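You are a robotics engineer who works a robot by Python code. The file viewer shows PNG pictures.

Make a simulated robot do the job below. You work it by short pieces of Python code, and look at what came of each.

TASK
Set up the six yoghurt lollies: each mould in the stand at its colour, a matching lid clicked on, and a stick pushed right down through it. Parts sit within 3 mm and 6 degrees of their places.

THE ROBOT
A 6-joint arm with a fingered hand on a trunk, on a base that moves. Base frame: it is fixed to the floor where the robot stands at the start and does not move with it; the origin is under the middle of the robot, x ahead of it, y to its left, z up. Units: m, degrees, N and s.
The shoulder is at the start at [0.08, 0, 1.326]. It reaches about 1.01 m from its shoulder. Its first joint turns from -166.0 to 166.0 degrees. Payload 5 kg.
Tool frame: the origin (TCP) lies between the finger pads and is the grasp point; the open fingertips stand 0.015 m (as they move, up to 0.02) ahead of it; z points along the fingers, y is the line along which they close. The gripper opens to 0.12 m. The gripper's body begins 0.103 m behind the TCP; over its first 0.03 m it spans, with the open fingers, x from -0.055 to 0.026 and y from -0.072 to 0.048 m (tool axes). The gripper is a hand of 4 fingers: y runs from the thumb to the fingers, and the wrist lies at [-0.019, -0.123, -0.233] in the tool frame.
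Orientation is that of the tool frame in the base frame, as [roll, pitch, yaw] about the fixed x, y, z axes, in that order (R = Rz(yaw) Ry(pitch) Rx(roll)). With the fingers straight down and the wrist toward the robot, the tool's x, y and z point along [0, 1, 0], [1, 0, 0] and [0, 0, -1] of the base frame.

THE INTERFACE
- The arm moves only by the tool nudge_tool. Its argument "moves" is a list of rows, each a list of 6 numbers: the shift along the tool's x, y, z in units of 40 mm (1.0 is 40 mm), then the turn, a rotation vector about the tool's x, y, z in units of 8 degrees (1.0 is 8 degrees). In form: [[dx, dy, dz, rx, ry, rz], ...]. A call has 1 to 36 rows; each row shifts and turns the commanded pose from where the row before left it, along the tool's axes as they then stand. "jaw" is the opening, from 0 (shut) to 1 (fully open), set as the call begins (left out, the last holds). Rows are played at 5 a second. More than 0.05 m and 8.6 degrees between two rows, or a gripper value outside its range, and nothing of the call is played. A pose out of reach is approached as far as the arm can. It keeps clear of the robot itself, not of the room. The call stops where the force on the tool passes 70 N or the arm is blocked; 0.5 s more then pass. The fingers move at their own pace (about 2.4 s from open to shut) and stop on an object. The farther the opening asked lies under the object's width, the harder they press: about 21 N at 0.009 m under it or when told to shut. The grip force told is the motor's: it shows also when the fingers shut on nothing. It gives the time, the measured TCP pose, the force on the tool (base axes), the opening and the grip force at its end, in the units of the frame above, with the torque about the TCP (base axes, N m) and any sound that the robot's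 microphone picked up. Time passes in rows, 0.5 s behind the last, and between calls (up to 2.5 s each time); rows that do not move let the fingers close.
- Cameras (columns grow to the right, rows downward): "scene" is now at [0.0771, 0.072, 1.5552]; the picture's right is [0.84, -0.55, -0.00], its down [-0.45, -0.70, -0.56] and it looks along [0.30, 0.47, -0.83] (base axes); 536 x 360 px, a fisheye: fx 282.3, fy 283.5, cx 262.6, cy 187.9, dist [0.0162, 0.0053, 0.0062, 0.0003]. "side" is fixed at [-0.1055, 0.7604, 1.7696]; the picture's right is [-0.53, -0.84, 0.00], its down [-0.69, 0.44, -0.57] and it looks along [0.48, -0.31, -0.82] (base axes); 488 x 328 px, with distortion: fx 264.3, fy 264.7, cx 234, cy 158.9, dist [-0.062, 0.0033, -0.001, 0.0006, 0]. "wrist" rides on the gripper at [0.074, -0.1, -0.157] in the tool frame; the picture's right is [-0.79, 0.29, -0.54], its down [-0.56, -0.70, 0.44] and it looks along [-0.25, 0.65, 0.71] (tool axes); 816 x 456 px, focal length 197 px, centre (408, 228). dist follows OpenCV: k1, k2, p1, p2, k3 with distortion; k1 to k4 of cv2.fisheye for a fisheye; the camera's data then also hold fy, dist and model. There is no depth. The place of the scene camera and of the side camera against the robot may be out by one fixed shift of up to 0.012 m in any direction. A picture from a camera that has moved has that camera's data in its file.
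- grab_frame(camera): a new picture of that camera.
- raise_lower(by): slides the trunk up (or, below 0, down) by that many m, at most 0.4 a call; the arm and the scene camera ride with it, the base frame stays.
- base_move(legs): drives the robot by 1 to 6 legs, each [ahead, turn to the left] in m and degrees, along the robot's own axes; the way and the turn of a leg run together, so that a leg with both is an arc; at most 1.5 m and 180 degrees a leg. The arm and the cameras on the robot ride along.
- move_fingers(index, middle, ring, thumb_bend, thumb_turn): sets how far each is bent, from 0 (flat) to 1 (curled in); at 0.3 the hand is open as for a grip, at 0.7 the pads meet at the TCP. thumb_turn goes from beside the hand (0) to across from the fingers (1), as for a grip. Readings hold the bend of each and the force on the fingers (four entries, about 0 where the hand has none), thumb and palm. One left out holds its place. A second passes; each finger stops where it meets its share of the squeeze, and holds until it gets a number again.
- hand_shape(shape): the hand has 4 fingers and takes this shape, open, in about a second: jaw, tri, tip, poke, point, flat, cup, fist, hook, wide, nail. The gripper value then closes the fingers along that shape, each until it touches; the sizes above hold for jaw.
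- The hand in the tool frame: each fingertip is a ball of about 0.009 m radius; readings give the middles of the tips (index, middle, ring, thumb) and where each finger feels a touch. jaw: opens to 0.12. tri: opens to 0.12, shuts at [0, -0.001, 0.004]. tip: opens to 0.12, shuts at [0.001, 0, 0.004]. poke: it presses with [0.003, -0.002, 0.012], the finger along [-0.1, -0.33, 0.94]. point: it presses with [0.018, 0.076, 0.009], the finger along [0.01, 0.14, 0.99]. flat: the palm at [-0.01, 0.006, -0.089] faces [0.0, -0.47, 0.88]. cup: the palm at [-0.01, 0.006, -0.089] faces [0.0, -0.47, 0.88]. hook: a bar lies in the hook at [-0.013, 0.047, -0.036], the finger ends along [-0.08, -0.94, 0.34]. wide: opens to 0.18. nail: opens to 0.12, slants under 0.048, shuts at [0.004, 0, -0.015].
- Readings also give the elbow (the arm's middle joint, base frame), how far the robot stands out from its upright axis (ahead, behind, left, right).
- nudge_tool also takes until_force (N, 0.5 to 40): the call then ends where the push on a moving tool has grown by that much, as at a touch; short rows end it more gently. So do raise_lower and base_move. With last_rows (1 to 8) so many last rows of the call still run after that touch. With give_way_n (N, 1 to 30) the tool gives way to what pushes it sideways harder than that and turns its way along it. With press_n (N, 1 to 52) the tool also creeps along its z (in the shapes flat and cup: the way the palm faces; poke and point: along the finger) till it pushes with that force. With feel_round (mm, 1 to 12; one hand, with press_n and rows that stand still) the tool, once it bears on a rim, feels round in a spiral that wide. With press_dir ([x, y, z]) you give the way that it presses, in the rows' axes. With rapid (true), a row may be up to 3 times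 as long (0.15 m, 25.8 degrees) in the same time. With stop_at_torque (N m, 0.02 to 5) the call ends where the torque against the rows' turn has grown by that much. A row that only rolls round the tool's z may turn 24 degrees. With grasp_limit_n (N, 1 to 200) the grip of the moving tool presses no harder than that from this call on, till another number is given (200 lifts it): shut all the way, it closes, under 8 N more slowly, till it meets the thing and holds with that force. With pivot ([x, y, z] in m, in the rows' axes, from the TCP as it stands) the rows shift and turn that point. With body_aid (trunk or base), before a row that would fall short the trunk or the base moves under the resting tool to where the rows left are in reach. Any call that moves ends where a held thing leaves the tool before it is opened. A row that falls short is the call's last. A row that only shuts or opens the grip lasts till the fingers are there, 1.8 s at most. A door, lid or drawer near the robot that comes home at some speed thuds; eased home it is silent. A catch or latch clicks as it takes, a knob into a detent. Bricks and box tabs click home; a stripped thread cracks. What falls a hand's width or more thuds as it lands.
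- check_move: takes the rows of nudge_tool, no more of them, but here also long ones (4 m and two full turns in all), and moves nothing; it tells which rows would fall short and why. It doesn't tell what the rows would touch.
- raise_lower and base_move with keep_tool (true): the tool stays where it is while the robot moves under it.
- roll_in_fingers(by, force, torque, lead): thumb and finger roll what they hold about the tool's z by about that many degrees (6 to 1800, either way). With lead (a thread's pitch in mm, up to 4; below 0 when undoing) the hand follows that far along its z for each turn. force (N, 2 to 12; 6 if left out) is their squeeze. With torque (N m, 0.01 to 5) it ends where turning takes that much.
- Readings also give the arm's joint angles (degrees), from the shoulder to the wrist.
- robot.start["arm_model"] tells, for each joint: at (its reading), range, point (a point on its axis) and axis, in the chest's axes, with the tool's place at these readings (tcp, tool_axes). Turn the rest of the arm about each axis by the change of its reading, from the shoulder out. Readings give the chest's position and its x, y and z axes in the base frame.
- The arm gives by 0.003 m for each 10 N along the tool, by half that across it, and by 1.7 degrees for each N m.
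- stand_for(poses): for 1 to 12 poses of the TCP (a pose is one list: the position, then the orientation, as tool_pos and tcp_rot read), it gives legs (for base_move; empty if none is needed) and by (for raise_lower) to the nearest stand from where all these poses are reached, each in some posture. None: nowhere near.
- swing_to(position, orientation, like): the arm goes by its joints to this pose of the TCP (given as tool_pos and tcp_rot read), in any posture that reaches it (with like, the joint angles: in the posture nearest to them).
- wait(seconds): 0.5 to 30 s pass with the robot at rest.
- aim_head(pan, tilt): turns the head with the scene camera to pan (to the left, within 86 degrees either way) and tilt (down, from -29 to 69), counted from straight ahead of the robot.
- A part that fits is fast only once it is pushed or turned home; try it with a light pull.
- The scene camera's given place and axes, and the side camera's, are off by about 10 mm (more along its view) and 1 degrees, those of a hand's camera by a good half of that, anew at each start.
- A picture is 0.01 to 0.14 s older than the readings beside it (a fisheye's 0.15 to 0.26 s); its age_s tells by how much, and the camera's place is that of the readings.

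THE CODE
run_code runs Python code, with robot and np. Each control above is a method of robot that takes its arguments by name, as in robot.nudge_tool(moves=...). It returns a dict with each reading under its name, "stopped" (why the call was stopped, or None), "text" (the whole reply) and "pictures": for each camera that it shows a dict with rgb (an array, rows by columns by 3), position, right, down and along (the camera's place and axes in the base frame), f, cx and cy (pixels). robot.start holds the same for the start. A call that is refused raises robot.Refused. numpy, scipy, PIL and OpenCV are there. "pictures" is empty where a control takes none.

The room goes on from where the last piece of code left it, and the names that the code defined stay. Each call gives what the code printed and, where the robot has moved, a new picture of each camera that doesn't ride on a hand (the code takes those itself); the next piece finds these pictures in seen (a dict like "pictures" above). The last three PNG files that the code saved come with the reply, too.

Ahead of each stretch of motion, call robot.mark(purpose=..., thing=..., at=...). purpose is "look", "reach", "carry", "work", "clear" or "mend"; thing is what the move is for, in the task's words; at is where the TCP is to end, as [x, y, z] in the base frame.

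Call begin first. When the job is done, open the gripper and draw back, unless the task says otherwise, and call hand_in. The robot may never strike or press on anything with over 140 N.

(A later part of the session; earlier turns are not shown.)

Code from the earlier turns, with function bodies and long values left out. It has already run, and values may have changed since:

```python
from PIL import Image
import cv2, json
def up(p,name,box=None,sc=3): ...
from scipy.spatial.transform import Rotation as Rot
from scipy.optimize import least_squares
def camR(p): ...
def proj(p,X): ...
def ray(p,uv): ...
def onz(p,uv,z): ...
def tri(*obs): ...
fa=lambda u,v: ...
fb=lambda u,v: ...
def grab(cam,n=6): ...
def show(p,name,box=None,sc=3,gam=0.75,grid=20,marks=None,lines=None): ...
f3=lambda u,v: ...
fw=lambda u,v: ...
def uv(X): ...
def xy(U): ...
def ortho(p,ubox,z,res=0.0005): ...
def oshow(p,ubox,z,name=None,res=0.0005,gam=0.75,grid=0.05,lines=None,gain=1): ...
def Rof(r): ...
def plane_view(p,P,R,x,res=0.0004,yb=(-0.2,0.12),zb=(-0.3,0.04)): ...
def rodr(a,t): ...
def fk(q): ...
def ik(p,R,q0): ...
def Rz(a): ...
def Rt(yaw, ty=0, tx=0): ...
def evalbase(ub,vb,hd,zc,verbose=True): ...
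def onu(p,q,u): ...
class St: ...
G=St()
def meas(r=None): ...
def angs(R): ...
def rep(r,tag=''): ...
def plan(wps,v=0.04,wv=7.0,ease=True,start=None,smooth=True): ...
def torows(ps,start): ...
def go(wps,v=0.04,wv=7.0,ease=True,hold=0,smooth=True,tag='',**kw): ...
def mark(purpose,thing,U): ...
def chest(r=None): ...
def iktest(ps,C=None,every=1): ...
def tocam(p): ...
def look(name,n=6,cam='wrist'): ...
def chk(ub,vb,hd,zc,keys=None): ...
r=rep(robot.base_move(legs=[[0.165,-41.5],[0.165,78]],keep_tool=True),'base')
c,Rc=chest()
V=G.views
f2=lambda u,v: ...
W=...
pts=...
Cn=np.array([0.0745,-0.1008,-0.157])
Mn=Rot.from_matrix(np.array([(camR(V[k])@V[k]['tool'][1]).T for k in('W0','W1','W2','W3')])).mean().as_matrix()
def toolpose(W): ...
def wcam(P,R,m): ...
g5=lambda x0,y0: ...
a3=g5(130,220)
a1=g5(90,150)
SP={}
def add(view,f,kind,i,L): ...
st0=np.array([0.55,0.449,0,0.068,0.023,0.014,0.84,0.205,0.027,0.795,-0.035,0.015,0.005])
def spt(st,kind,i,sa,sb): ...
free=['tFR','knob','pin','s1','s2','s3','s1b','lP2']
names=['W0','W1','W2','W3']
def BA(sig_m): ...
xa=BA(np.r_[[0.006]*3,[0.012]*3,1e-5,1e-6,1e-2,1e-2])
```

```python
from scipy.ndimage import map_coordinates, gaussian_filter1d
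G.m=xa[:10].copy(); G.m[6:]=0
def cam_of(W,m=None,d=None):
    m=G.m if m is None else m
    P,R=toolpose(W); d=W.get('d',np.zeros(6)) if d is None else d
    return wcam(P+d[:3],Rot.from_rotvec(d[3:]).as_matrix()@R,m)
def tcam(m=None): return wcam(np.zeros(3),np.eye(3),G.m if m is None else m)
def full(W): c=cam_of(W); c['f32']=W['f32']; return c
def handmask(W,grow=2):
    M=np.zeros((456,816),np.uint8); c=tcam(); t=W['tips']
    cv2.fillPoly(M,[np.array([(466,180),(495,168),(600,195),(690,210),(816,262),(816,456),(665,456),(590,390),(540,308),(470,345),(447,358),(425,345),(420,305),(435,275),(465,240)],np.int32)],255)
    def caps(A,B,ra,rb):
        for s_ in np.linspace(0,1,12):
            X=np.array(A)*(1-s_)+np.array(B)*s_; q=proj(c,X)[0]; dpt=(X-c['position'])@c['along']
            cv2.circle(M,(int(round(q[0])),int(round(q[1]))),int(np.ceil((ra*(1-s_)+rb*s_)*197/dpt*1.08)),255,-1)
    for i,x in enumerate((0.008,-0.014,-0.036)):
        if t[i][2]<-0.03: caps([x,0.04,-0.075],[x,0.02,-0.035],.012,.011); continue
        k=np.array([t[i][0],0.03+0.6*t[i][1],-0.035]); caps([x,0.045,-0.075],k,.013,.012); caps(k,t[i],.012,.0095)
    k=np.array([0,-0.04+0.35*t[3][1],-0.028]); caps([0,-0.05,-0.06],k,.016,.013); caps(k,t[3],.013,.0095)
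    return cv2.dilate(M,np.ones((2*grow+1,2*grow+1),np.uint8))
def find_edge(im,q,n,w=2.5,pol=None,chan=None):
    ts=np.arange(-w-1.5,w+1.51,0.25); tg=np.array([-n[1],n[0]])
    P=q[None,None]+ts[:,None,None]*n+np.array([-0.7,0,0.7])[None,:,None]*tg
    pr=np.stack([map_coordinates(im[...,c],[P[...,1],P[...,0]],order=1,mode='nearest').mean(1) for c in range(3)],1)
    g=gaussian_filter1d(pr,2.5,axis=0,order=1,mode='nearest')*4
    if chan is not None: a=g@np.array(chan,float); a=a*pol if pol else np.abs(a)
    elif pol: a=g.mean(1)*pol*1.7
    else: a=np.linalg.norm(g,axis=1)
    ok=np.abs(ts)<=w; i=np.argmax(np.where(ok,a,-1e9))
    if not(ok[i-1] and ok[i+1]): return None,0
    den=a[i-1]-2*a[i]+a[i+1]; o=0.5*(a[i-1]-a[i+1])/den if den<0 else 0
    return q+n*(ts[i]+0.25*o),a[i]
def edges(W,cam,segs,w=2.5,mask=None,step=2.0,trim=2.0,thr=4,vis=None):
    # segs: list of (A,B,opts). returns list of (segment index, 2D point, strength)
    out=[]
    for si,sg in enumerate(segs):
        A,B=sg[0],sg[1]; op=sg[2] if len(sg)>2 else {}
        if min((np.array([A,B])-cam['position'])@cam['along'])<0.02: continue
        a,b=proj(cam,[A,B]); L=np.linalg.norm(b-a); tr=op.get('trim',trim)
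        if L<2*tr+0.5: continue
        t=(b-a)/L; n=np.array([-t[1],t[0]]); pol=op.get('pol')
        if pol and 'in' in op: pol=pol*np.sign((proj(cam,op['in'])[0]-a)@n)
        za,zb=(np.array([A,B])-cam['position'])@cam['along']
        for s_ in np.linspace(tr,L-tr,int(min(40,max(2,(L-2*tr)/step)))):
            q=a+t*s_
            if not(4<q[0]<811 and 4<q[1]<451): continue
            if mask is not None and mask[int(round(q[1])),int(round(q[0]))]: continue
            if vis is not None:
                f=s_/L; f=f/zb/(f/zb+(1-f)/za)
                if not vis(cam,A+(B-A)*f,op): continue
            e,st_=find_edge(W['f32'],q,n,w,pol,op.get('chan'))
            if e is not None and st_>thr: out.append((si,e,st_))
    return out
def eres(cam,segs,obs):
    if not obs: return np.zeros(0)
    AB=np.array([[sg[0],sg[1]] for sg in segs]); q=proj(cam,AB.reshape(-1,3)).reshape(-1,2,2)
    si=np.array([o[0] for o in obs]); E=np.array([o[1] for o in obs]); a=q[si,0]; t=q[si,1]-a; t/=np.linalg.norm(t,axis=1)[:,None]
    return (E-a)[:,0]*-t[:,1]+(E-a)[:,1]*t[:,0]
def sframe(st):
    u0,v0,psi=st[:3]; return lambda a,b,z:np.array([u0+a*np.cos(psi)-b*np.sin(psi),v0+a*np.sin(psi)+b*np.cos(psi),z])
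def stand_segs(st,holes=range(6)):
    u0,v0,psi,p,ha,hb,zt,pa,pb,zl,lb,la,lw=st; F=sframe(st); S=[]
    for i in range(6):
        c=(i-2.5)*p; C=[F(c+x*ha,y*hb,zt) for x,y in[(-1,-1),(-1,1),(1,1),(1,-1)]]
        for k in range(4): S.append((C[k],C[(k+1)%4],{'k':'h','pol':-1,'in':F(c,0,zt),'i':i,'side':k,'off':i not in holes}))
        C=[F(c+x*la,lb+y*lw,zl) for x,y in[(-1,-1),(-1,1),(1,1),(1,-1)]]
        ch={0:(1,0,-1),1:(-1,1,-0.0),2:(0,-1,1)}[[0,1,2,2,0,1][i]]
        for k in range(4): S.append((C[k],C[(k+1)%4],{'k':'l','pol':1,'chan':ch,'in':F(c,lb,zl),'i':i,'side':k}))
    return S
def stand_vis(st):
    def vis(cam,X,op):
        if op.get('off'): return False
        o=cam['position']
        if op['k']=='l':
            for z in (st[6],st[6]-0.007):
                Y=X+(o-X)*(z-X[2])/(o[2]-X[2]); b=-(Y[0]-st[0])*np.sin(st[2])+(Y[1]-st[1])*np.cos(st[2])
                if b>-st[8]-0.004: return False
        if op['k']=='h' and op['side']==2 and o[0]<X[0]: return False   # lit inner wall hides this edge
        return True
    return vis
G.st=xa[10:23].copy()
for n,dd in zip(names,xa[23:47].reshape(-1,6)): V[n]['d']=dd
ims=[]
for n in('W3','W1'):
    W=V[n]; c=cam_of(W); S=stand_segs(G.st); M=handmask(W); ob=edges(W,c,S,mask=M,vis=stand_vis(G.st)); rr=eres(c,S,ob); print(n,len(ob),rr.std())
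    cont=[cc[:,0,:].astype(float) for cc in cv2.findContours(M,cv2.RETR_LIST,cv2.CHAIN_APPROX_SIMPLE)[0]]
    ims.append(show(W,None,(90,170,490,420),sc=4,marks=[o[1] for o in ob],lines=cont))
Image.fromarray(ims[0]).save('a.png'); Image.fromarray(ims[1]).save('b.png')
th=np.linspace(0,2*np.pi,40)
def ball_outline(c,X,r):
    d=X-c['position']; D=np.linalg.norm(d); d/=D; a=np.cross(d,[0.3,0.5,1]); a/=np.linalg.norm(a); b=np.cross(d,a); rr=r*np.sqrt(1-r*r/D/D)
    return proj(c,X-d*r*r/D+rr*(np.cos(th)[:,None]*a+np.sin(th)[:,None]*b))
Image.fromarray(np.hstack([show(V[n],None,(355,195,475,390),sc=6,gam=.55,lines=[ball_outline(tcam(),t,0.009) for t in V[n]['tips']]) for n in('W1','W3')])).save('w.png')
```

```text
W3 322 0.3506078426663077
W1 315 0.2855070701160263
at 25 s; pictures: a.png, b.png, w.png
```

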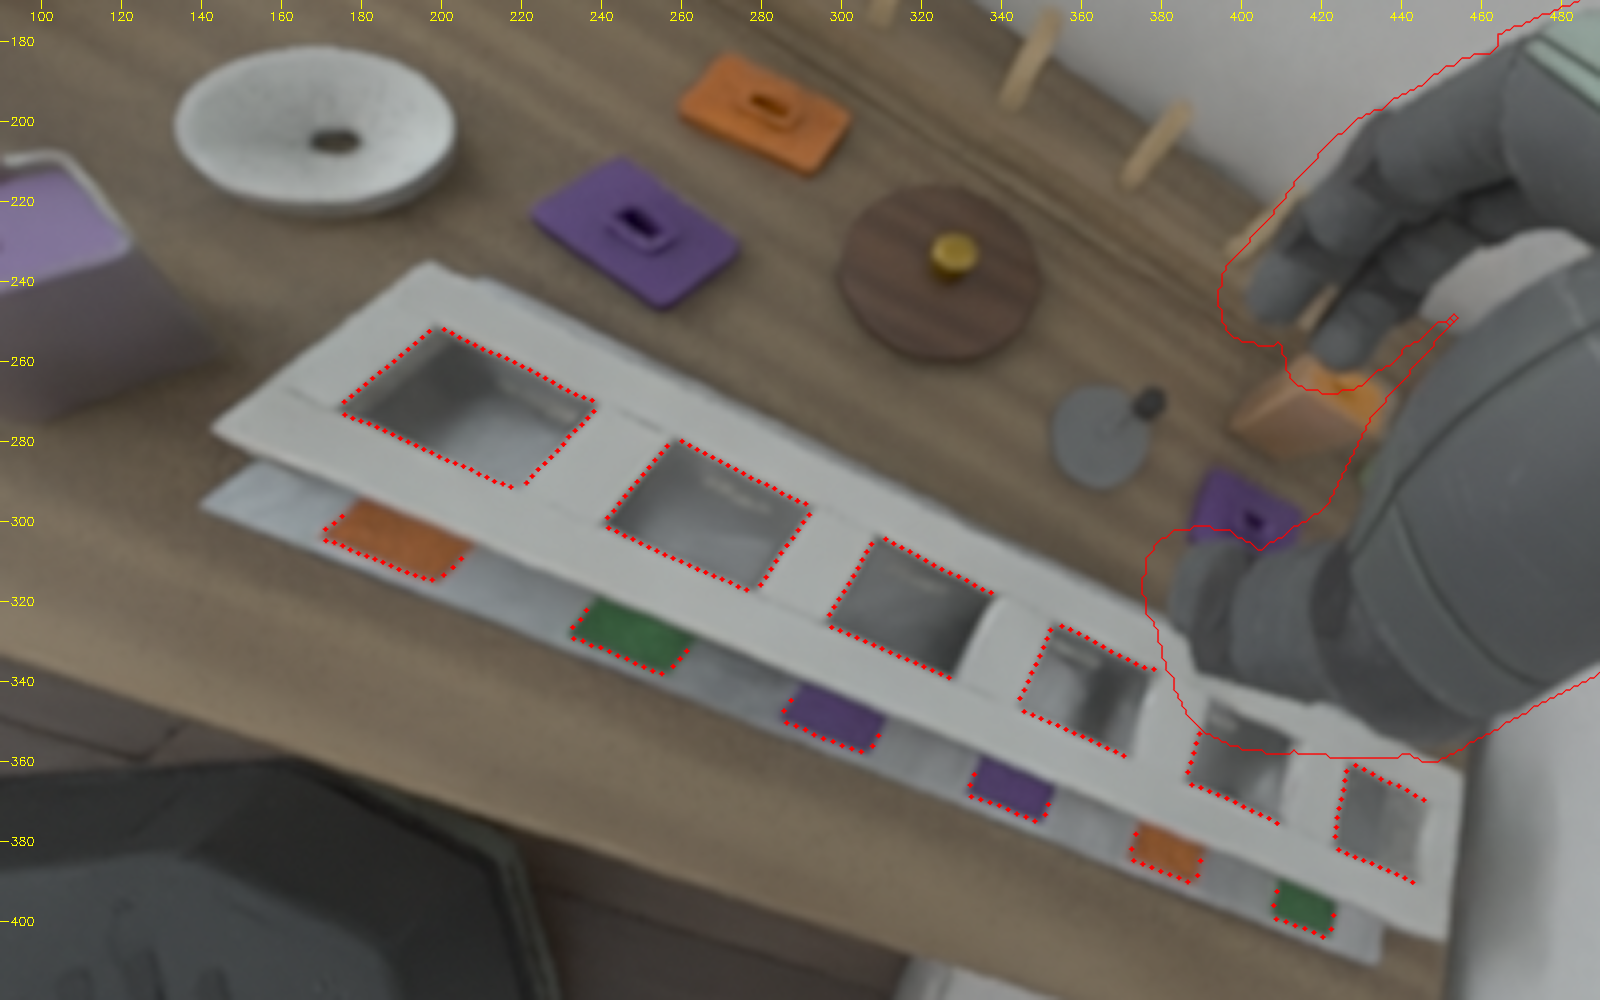

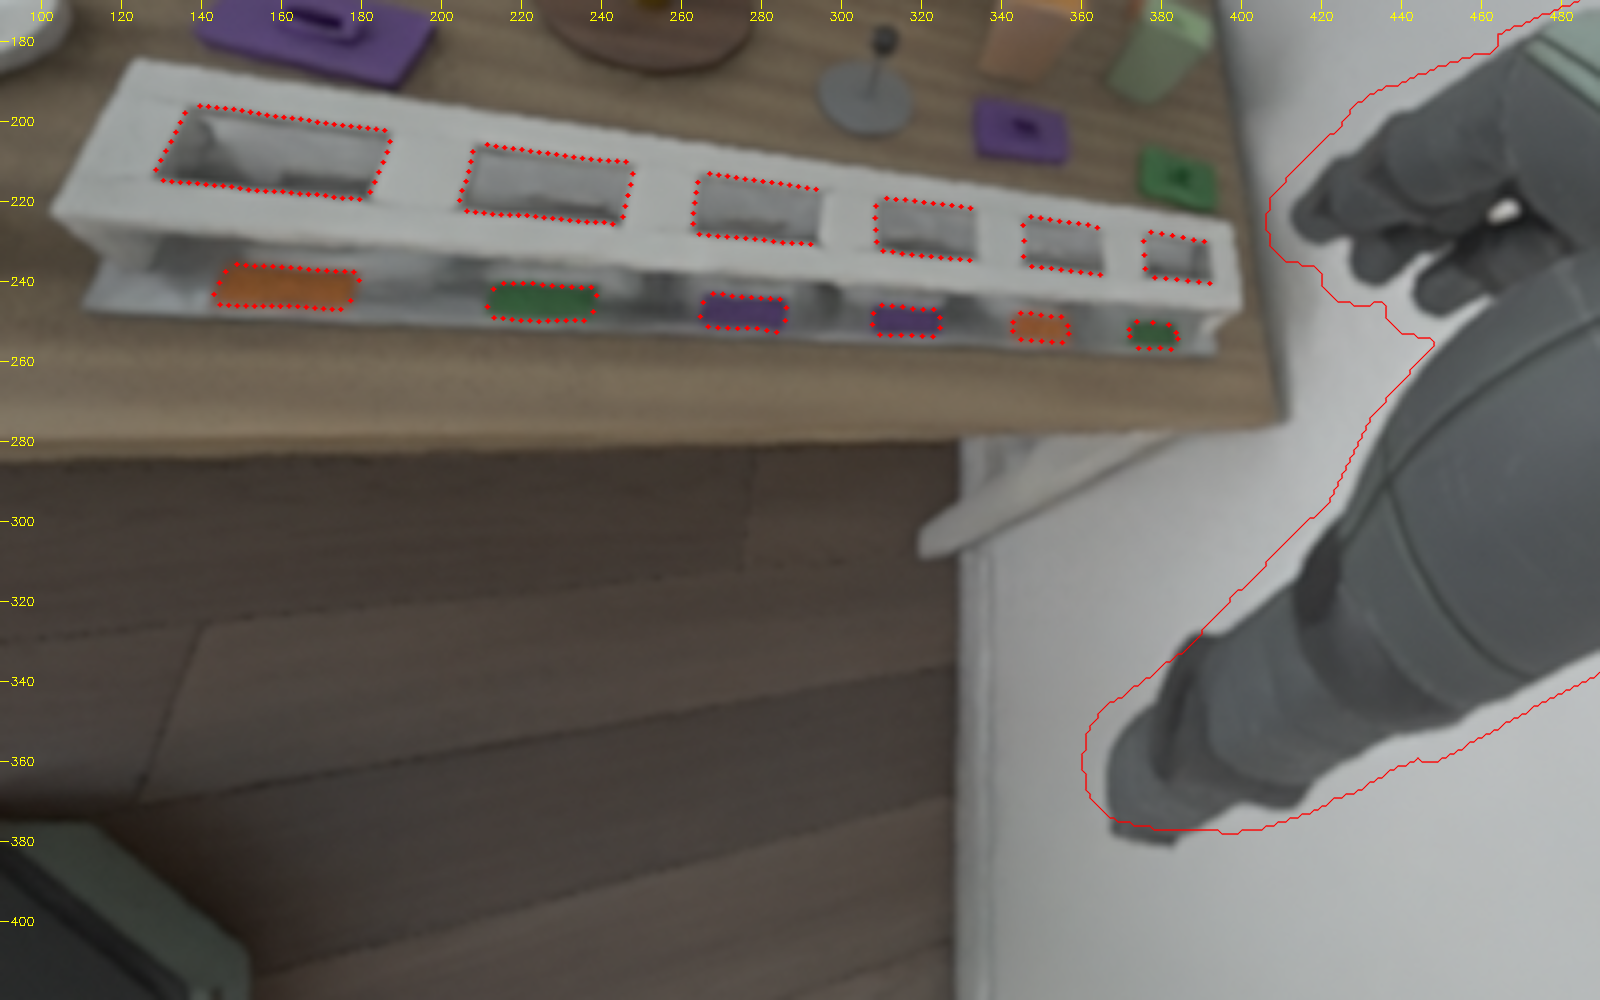

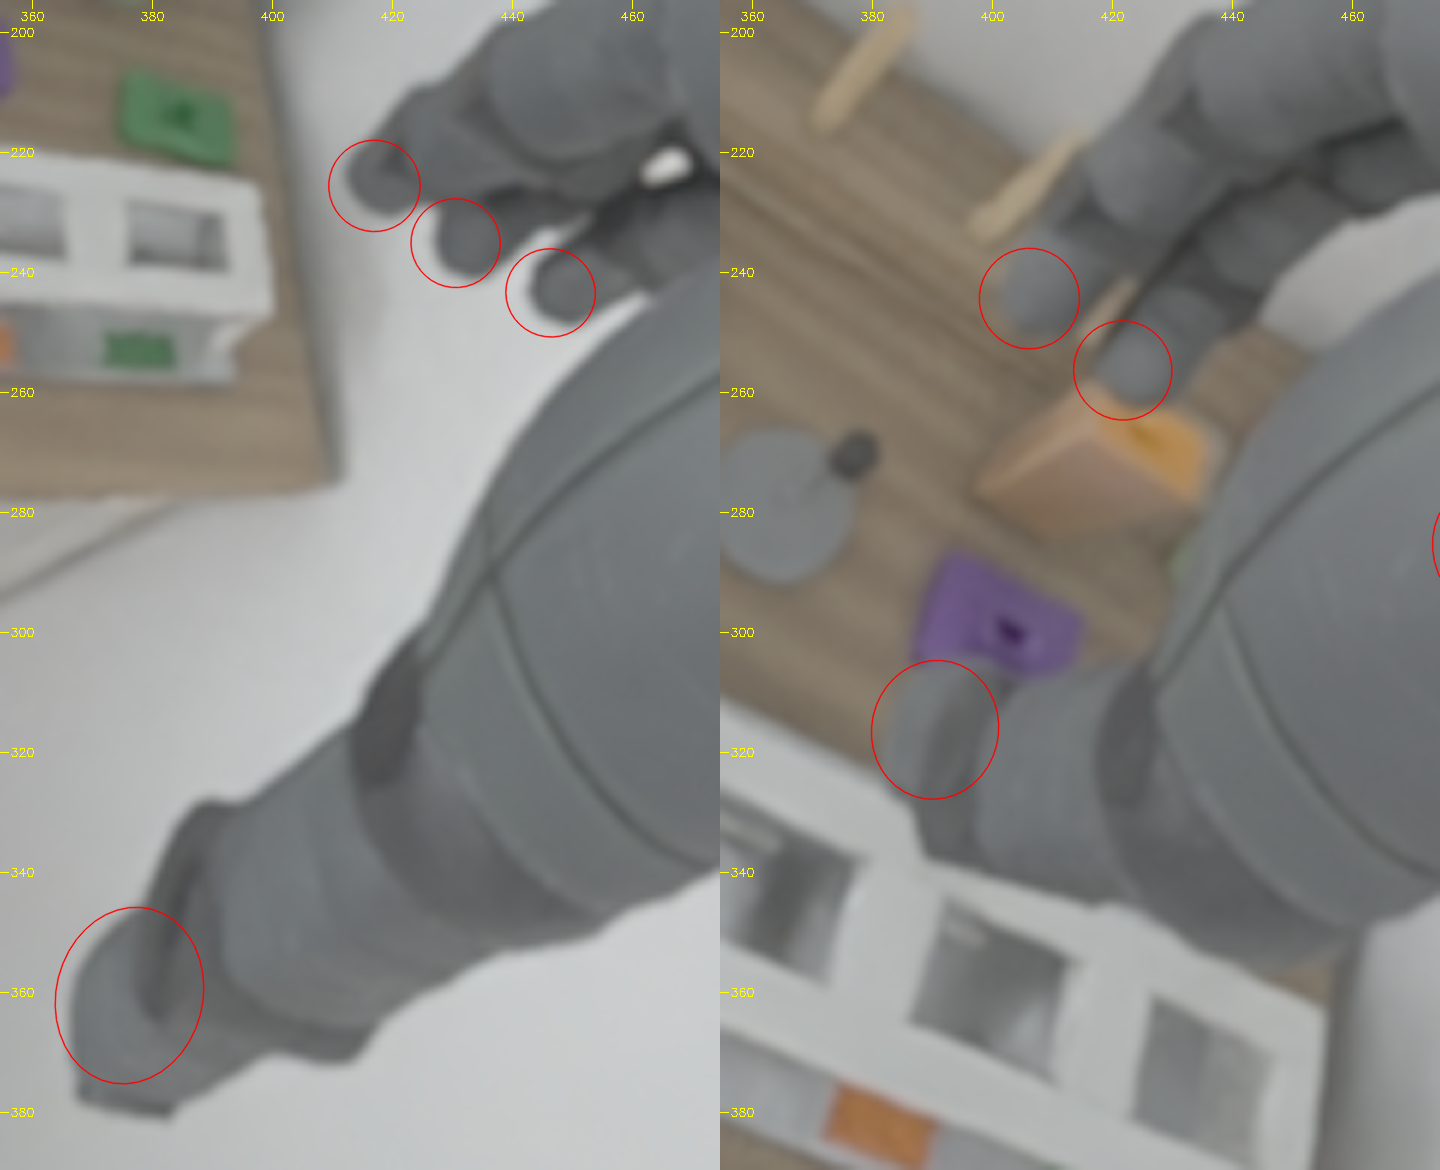

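```python
TIPS=[('W1',0,(419.0,224.0),1.2),('W1',1,(433.5,234.5),1.2),('W1',2,(449,242.5),1.2),('W1',3,(378,362),2.5),('W3',0,(408.5,243.5),1.2),('W3',1,(425,255.5),1.2),('W3',3,(393,316),2.5)]
G.occ={}   # view -> holes that are still empty
def globalBA(names,intr=False,it=2,sigp=0.0006,sigr=0.0015):
    sig_m=np.r_[[0.008]*3,[0.012]*3,(0.02 if intr else 1e-6),1e-7,(3 if intr else 1e-3),(3 if intr else 1e-3)]
    for _ in range(it):
        OB={}
        for n in names:
            W=V[n]; OB[n]=edges(W,cam_of(W),stand_segs(G.st,W.get('holes',range(6))),w=2,mask=W.get('mask',handmask(W)),vis=stand_vis(G.st))
        TPs={n:toolpose(V[n]) for n in names}
        def res(x,parts=False):
            m=x[:10].copy(); m[7]=0; st=x[10:23]; d=x[23:].reshape(-1,6); S=stand_segs(st); out=[]
            for n,dd in zip(names,d):
                P,R=TPs[n]; out.append(eres(wcam(P+dd[:3],Rot.from_rotvec(dd[3:]).as_matrix()@R,m),S,OB[n]))
            c=tcam(m); rt=np.concatenate([(proj(c,V[n]['tips'][i])[0]-q)/sg for n,i,q,sg in TIPS])
            if parts: return out,rt
            return np.r_[np.concatenate(out)/0.6,rt,x[:10]/sig_m,(d/np.r_[[sigp]*3,[sigr]*3]).ravel()]
        x0=np.r_[G.m,G.st,np.concatenate([V[n].get('d',np.zeros(6)) for n in names])]
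        o=least_squares(res,x0,x_scale=1e-3,loss='soft_l1',f_scale=1.5,max_nfev=25)
        G.m=o.x[:10].copy(); G.m[7]=0; G.st=o.x[10:23].copy()
        for n,dd in zip(names,o.x[23:].reshape(-1,6)): V[n]['d']=dd
    out,rt=res(o.x,True); sd=np.sqrt(np.diag(np.linalg.pinv(o.jac.T@o.jac)))
    print('cost %.1f'%o.cost,'m',o.x[:3]*1000,np.degrees(o.x[3:6]),o.x[6:10]); print('sd',sd[:3]*1000,np.degrees(sd[3:6]),sd[6:10]); print('st',G.st); print('sd',sd[10:23]); print('tips',np.round(rt,1))
    for n,rr in zip(names,out): print(n,len(rr),'%.2f'%rr.std(),np.round(V[n]['d']*1000,1))
globalBA(names,intr=True); globalBA(names)
W=V['W3']; show(W,'a.png',(0,40,160,290),sc=6); show(V['W1'],'b.png',(320,130,410,230),sc=12,grid=10); show(V['W0'],'w.png',(0,55,200,175),sc=8,grid=10)
```

```text
code18:22: RuntimeWarning: invalid value encountered in sqrt
  out,rt=res(o.x,True); sd=np.sqrt(np.diag(np.linalg.pinv(o.jac.T@o.jac)))
cost 123.7 m [-0.1436 12.7232  5.117 ] [ 0.443  -0.443  -0.1378] [ 0.0022  0.      0.0491 -0.4435]
sd [1.1307 1.4807 2.0246] [0.2085 0.0985 0.1641] [0.0043 0.     0.9493 0.5687]
st [ 0.5545  0.4477 -0.0106  0.068   0.0231  0.0139  0.8397 -0.8678 -3.3081  0.7979 -0.0312  0.0156  0.0073]
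sd [0.0014 0.0017 0.0031 0.0004 0.0002 0.0001 0.0033 0.        nan 0.0036 0.0002 0.0001 0.0001]
tips [ 0.4  0.4 -0.4 -0.3  0.1  0.1  0.4 -0.2  0.1 -0.1 -0.5  0.1  0.1  0.1]
W0 253 0.29 [ 0.1 -0.  -0.1 -0.4 -0.2 -0.3]
W1 321 0.20 [-0.3 -0.  -0.1 -0.3 -0.1  0.5]
W2 350 0.34 [ 0.3 -0.5  0.1  0.3 -0.1  0.2]
W3 333 0.22 [-0.2  0.6  0.2 -0.2  0.6 -0.5]
cost 217.0 m [ 0.1228 12.9093  5.0679] [ 0.6032 -0.5232 -0.0611] [ 0.  0. -0. -0.]
sd [1.0246 1.208  1.6319] [0.1602 0.0838 0.1598] [0.    0.    0.001 0.001]
st [ 0.5541  0.447  -0.0114  0.0678  0.023   0.0139  0.8406 -0.8945 -3.3537  0.8001 -0.0322  0.0155  0.0065]
sd [0.0013 0.0016 0.003  0.0004 0.0001 0.0001 0.0032    nan 0.     0.0035 0.0002 0.0001 0.0001]
tips [ 0.4  0.4 -0.4 -0.2  0.   0.1  0.5 -0.3  0.2 -0.1 -0.5  0.1  0.1  0.1]
W0 251 0.44 [ 0.1  0.  -0.  -0.7  0.  -0.5]
W1 319 0.30 [-0.1  0.1  0.1 -1.5  0.2  0.1]
W2 385 0.26 [ 0.3 -0.4 -0.  -0.4  0.1  0.4]
W3 383 0.29 [-0.2  0.3 -0.   2.2  0.8 -0. ]
at 25 s; pictures: a.png, b.png, w.png
```

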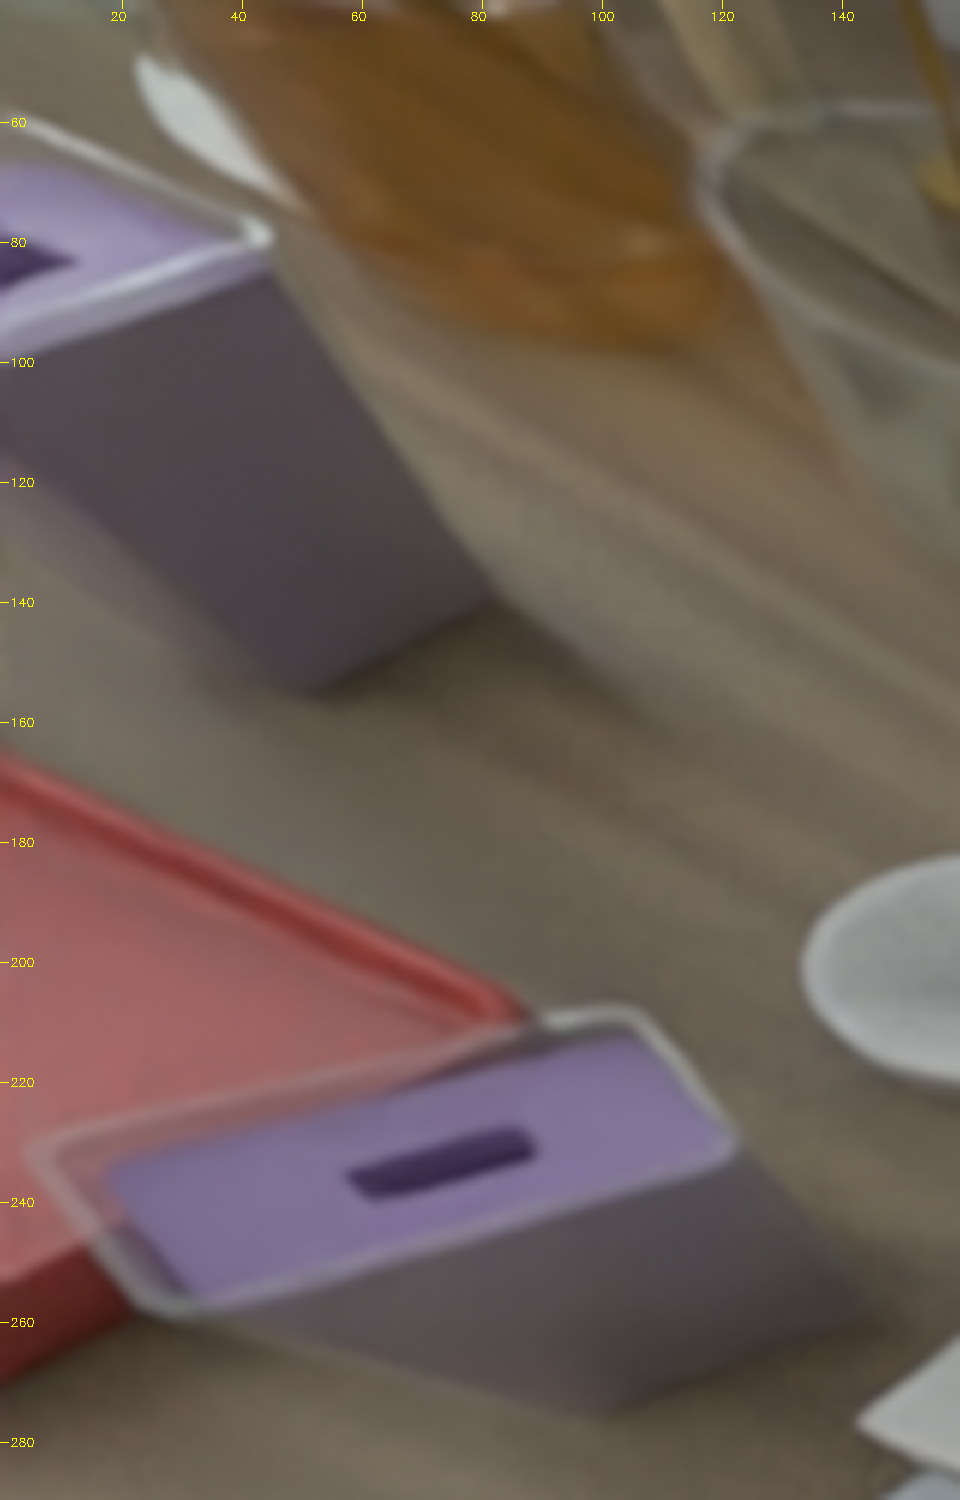

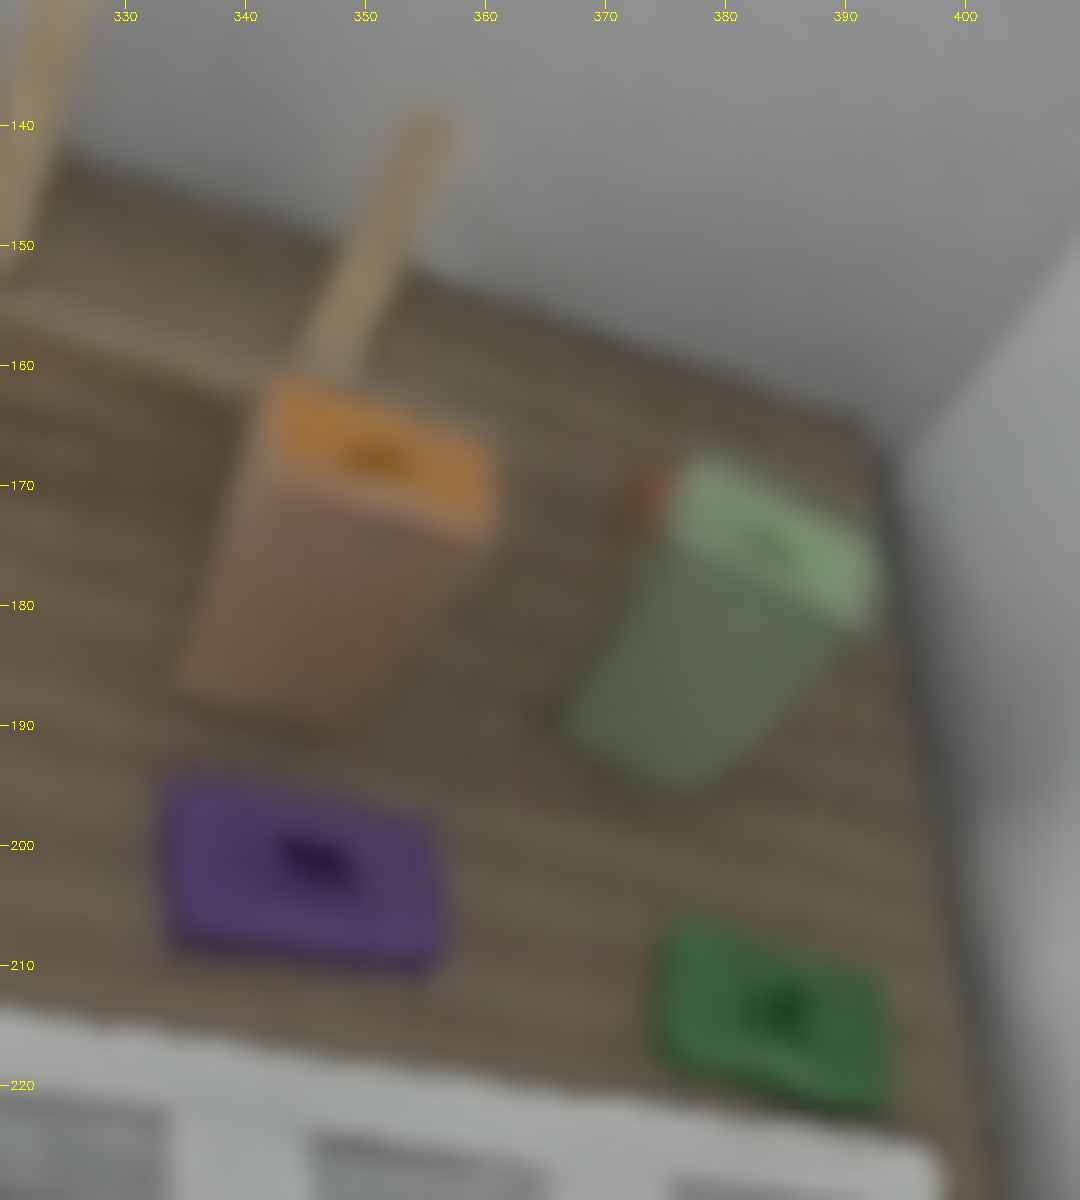

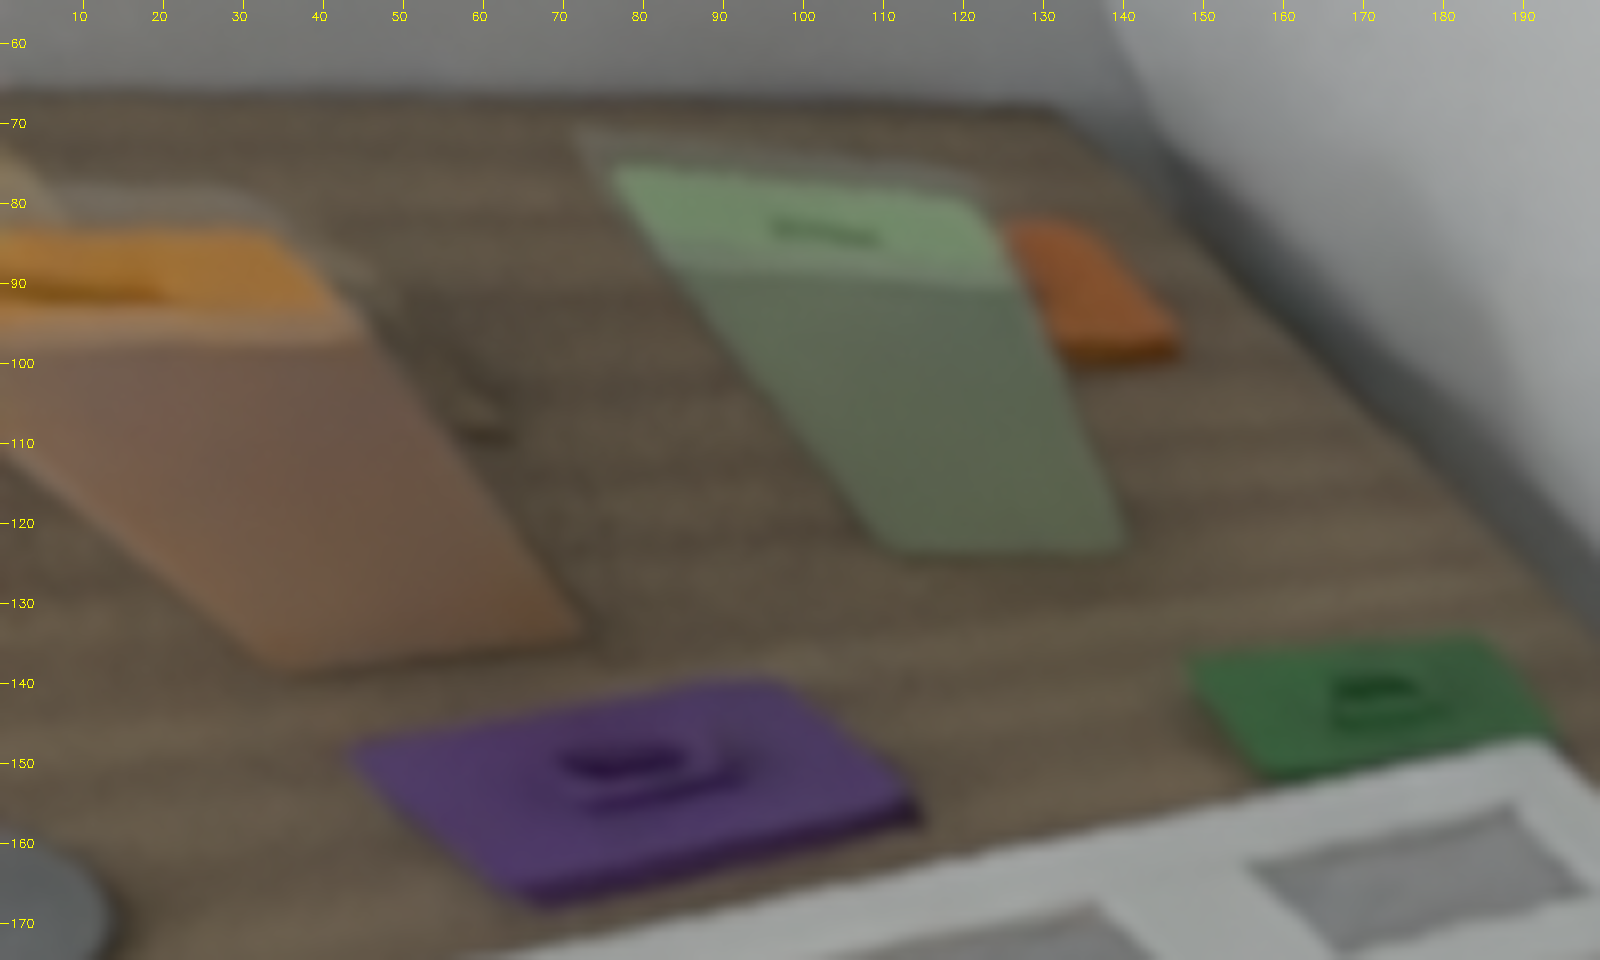

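```python
G.st[7:9]=[0.2075,0.028]
import inspect
def globalBA(names,it=2,sigp=0.0006,sigr=0.0015,extra=None):
    sig_m=np.r_[[0.008]*3,[0.012]*3]; fs=[0,1,2,3,4,5,6,9,10,11,12]
    for _ in range(it):
        OB={}
        for n in names:
            W=V[n]; OB[n]=edges(W,cam_of(W),stand_segs(G.st,W.get('holes',range(6))),w=2,mask=W['mask'] if 'mask' in W else handmask(W),vis=stand_vis(G.st))
        TPs={n:toolpose(V[n]) for n in names}
        def res(x,parts=False):
            m=np.r_[x[:6],0,0,0,0]; st=G.st.copy(); st[fs]=x[6:17]; d=x[17:].reshape(-1,6); S=stand_segs(st); out=[]
            for n,dd in zip(names,d):
                P,R=TPs[n]; out.append(eres(wcam(P+dd[:3],Rot.from_rotvec(dd[3:]).as_matrix()@R,m),S,OB[n]))
            c=tcam(m); rt=np.concatenate([(proj(c,V[n]['tips'][i])[0]-q)/sg for n,i,q,sg in TIPS])
            if parts: return out,rt
            return np.r_[np.concatenate(out)/0.6,rt,x[:6]/sig_m,(d/np.r_[[sigp]*3,[sigr]*3]).ravel(),extra(m,st) if extra else []]
        x0=np.r_[G.m[:6],G.st[fs],np.concatenate([V[n].get('d',np.zeros(6)) for n in names])]
        o=least_squares(res,x0,x_scale=1e-3,loss='soft_l1',f_scale=1.5,max_nfev=25)
        G.m=np.r_[o.x[:6],0,0,0,0]; G.st[fs]=o.x[6:17]
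        for n,dd in zip(names,o.x[17:].reshape(-1,6)): V[n]['d']=dd
    out,rt=res(o.x,True); sd=np.sqrt(np.diag(np.linalg.pinv(o.jac.T@o.jac)))
    print('cost %.1f'%o.cost,'m',o.x[:3]*1000,np.degrees(o.x[3:6])); print('sd',sd[:3]*1000,np.degrees(sd[3:6])); print('st',G.st); print('sd',sd[6:17]); print('tips',np.round(rt,1))
    for n,rr in zip(names,out): print(n,len(rr),'%.2f'%rr.std(),np.round(V[n]['d']*1000,1))
G.st[9:]=[0.798,-0.0312,0.0156,0.0073]
globalBA(names,3)
gs=lambda x0,y0,sc:(lambda u,v:(x0+(u+.5)/sc-.5,y0+(v+.5)/sc-.5))
A=gs(0,40,6);Bq=gs(320,130,12);Cq=gs(0,55,8)
C={n:full(V[n]) for n in names}
def T(*o):
    X,e=tri(*[(C[n],q) for n,q in o]); return X,np.round(np.array(e)*1000,1)
print('P2 slot',T(('W3',A(441,1164)),('W2',f2(101,446)),('W1',f2(18,391))))
print('P2 bottom far',T(('W3',A(872,1322)),('W2',f2(256,494)),('W1',f2(172,444))))
print('P2 bottom near',T(('W3',A(590,1420)),('W2',f2(160,536)),('W1',f2(103,490))))
print('O2 slot',T(('W1',Bq(378,458)),('W0',Cq(70,292)),('W3',gs(235,195,6)(1145,435))))
print('G2 slot',T(('W1',Bq(770,545)),('W0',Cq(825,233))))
print('G2 bottom L',T(('W1',Bq(558,735)),('W0',Cq(890,557))),'R',T(('W1',Bq(700,800)),('W0',Cq(1135,550))))
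print('O2 bottom L',T(('W1',Bq(172,695)),('W0',Cq(270,672)),('W3',gs(235,195,6)(975,490))),'R',T(('W1',Bq(350,735)),('W0',Cq(590,635))))
for z in (0.865,0.87,0.875): print(z,[onz(C['W3'],A(*q),z)[:2] for q in [(18,1143),(635,1000),(745,1152),(140,1328)]])
print('tFR',T(*pts['tFR'].items()))
```

```text
cost 90.1 m [-0.6639 13.3111  5.7195] [ 0.5624 -0.4224 -0.1038]
sd [1.0092 1.1876 1.6056] [0.1561 0.0838 0.1595]
st [ 0.5545  0.4477 -0.0107  0.068   0.023   0.0139  0.8398  0.2075  0.028   0.798  -0.031   0.0157  0.0075]
sd [0.0013 0.0016 0.003  0.0004 0.0001 0.0001 0.0032 0.0034 0.0002 0.0001 0.0001]
tips [ 0.3  0.3 -0.3 -0.3  0.1  0.1  0.3 -0.   0.1 -0.2 -0.5  0.1  0.   0.2]
W0 253 0.27 [ 0.1 -0.  -0.2 -0.3 -0.2 -0.5]
W1 321 0.21 [-0.2 -0.1 -0.1  0.2 -0.2  0.4]
W2 319 0.24 [ 0.3 -0.4  0.1 -0.5 -0.2  0.2]
W3 324 0.21 [-0.2  0.6  0.2 -0.1  0.5 -0.1]
P2 slot (array([0.3014, 0.4298, 0.8702]), array([0.5, 0.2, 0.6]))
P2 bottom far (array([0.3127, 0.4424, 0.794 ]), array([2.4, 3.3, 0.9]))
P2 bottom near (array([0.2962, 0.4116, 0.7869]), array([0.6, 0.5, 0.2]))
O2 slot (array([0.6433, 0.5947, 0.8636]), array([0.1, 0.5, 0.4]))
G2 slot (array([0.7318, 0.6072, 0.8587]), array([0.2, 0.2]))
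G2 bottom L (array([0.7112, 0.5987, 0.789 ]), array([0.9, 0.9])) R (array([0.7474, 0.5908, 0.7886]), array([0.2, 0.2]))
O2 bottom L (array([0.6254, 0.5867, 0.791 ]), array([1.1, 0.4, 0.8])) R (array([0.6626, 0.5861, 0.7902]), array([0.3, 0.3]))
0.865 [array([0.2711, 0.4149]), array([0.29  , 0.4596]), array([0.3171, 0.4469]), array([0.2974, 0.402 ])]
0.87 [array([0.2748, 0.4147]), array([0.2934, 0.4586]), array([0.3199, 0.4461]), array([0.3006, 0.402 ])]
0.875 [array([0.2784, 0.4144]), array([0.2967, 0.4575]), array([0.3228, 0.4453]), array([0.3038, 0.402 ])]
tFR (array([0.8117, 0.3652, 0.7911]), array([2.7, 5. , 1.9, 0.9]))
at 25 s; pictures: none, as the robot has not moved
```

```python
G.zt=0.790
# mould dims: a0,b0 (bottom), af,bf,Hf (fill top), a1,b1,H (rim), r, slot half length, half width
G.md=np.array([0.018,0.0095,0.0225,0.013,0.074,0.0245,0.0145,0.081,0.003,0.008,0.002])
def pose6(x): return np.array(x[:3]),Rot.from_euler('xyz',x[3:6],degrees=True).as_matrix()
def rr_side(a,b,r,h,k):
    return [np.array(p) for p in [[(-a,-b+r,h),(-a,b-r,h)],[(-a+r,b,h),(a-r,b,h)],[(a,b-r,h),(a,-b+r,h)],[(a-r,-b,h),(-a+r,-b,h)]][k]]
NRM=np.array([[-1,0,0],[0,1,0],[1,0,0],[0,-1,0.]])
def rr_ring(a,b,r,h,n=6):
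    P=[]
    for k,(sx,sy) in enumerate([(1,1),(-1,1),(-1,-1),(1,-1)]):
        for t in np.linspace(0,np.pi/2,n): P.append((sx*(a-r)+r*np.cos(t+k*np.pi/2),sy*(b-r)+r*np.sin(t+k*np.pi/2),h))
    return np.array(P)
def sil_idx(o,lo,hi):
    # generator lines that are silhouettes seen from o (object frame)
    c=(lo.mean(0)+hi.mean(0))/2; ax=hi.mean(0)-lo.mean(0); nn=np.cross(c-o,ax); nn/=np.linalg.norm(nn); mid=(lo+hi)/2-o
    sc=(mid@nn)/np.sqrt(np.maximum((mid**2).sum(1)-(mid@ax)**2/(ax@ax),1e-9)); return int(sc.argmin()),int(sc.argmax())
def mould_segs(P,R,md,cam,ref=None,chan=None):
    a0,b0,af,bf,Hf,a1,b1,H,r,sl,sw=md; F=lambda p:P+R@np.array(p); S=[]
    P_,R_=ref or (P,R); o=R_.T@(cam['position']-P_)
    for k in range(4):
        A_,B_=rr_side(af,bf,r,Hf,k); near=(o-A_)@NRM[k]>0
        if not near: S.append((F(A_),F(B_),{'k':'f','pol':1,'in':F((0,0,Hf)),'trim':1}))
        else: S.append((F(A_),F(B_),{'k':'fn','pol':1,'in':F((0,0,Hf)),'trim':1}))
        A_,B_=rr_side(a0,b0,r,0,k)
        if (o-A_)@(NRM[k]+[0,0,-0.06])>0.01: S.append((F(A_),F(B_),{'k':'b','trim':1,'chan':chan,'pol':1 if chan else None,'in':F((0,0,0.02))}))
    lo=rr_ring(a0,b0,r,0); hi=rr_ring(af,bf,r,Hf)
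    for i in sil_idx(o,rr_ring(*G.md[[0,1,8]],0),rr_ring(*G.md[[2,3,8]],G.md[4])): S.append((F(lo[i]),F(hi[i]),{'k':'s','trim':3,'chan':chan,'pol':1 if chan else None,'in':F((0,0,0.04))}))
    for sg in(-1,1):
        S.append((F((-sl+sw,sg*sw,Hf)),F((sl-sw,sg*sw,Hf)),{'k':'slot','pol':-1,'in':F((0,0,Hf)),'trim':1}))
    return S
CH={'O':(1,-0.3,-0.7),'G':(-0.8,1,-0.2),'P':(0.1,-1,0.9)}
G.M={'O2':[0.6433,0.5947,-4],'G2':[0.7318,0.6072,-12],'P2':[0.2975,0.4303,66],'P1':[0.15,0.513,97],'G1':[-0.103,0.605,-6],'O1':[-0.176,0.603,28]}
def mpose(x,zt=None): return np.array([x[0],x[1],G.zt if zt is None else zt]),Rz(x[2])
def mould_lines(P,R,md,cam):
    a0,b0,af,bf,Hf,a1,b1,H,r,sl,sw=md; L=[]
    for ring in (rr_ring(a0,b0,r,0),rr_ring(af,bf,r,Hf),rr_ring(a1,b1,r+.001,H),rr_ring(sl,sw,sw*.99,Hf)): L.append(proj(cam,np.r_[ring,ring[:1]]@R.T+P))
    return L
def crop(W,cam,X,half,sc,**kw):
    q=proj(cam,X)[0]; hx,hy=(half,half) if np.isscalar(half) else half
    x0=int(np.clip(q[0]-hx,0,816-2*hx)); y0=int(np.clip(q[1]-hy,0,456-2*hy))
    return show(W,None,(x0,y0,x0+2*hx,y0+2*hy),sc=sc,**kw)
def tile(ims,name,nc=3):
    h=max(i.shape[0] for i in ims); w=max(i.shape[1] for i in ims); nr=(len(ims)+nc-1)//nc; T_=np.zeros((nr*h,min(nc,len(ims))*w,3),np.uint8)
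    for k,i in enumerate(ims): T_[k//nc*h:k//nc*h+i.shape[0],k%nc*w:k%nc*w+i.shape[1]]=i
    Image.fromarray(T_).save(name)
use=[('P2','W2'),('P2','W3'),('P2','W1'),('O2','W0'),('O2','W1'),('O2','W3'),('G2','W0'),('G2','W1')]
keys=['P2','O2','G2']; C={n:full(V[n]) for n in names}
for it,w in enumerate((4,3,2,2)):
    ref={k:mpose(G.M[k]) for k in keys}; OB={}
    for k,n in use:
        S=mould_segs(*ref[k],G.md,C[n],chan=CH[k[0]]); ob=edges(V[n],C[n],S,w=w,mask=handmask(V[n],0) if n!='W3' else None,thr=1.5)
        OB[k,n]=[o for o in ob if S[o[0]][2]['k']!='fn' and not(n=='W3' and k=='O2' and (o[1][0]>430 or o[1][1]<264))]
    def res(x):
        md=G.md.copy(); md[[0,1,2,3,4,10]]=x[1:7]
        return np.r_[np.concatenate([eres(C[n],mould_segs(*mpose(x[7+3*keys.index(k):][:3],x[0]),md,C[n],ref[k],CH[k[0]]),OB[k,n]) for k,n in use])/0.5,(x[0]-0.79)/0.005]
    o=least_squares(res,np.r_[G.zt,G.md[[0,1,2,3,4,10]],np.concatenate([G.M[k] for k in keys])],x_scale=np.r_[[1e-3]*7,[1e-3,1e-3,1]*3],loss='cauchy')
    G.zt=o.x[0]; G.md[[0,1,2,3,4,10]]=o.x[1:7]
    for i,k in enumerate(keys): G.M[k]=o.x[7+3*i:10+3*i]
    print(o.x, np.median(np.abs(o.fun)))
tile([crop(V[n],C[n],np.r_[G.M[k][:2],0.835],(80,50) if k=='P2' else (40,40),3.5 if k=='P2' else 6,marks=[o[1] for o in OB[k,n]],lines=mould_lines(*mpose(G.M[k]),G.md,C[n])) for k,n in use],'a.png')
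```

```text
[  0.7919   0.0185   0.0102   0.0221   0.0124   0.0712   0.0032   0.2966   0.4307  67.6948   0.6451   0.5957  -5.0594   0.7311   0.6027 -14.1372] 0.5333048114097432
[  0.792    0.0185   0.0104   0.0221   0.0125   0.071    0.0032   0.2965   0.4307  67.7194   0.6452   0.5958  -5.1586   0.7311   0.6025 -14.7502] 0.49486877984156297
[  0.792    0.0185   0.0104   0.0221   0.0125   0.0709   0.0032   0.2965   0.4307  67.6752   0.6452   0.5959  -5.1636   0.7312   0.6026 -14.7845] 0.49421740314593077
[  0.7921   0.0185   0.0105   0.0221   0.0125   0.0708   0.0032   0.2965   0.4308  67.68     0.6452   0.596   -5.1337   0.7312   0.6026 -14.8077] 0.49201113246120975
at 25 s; pictures: a.png
```

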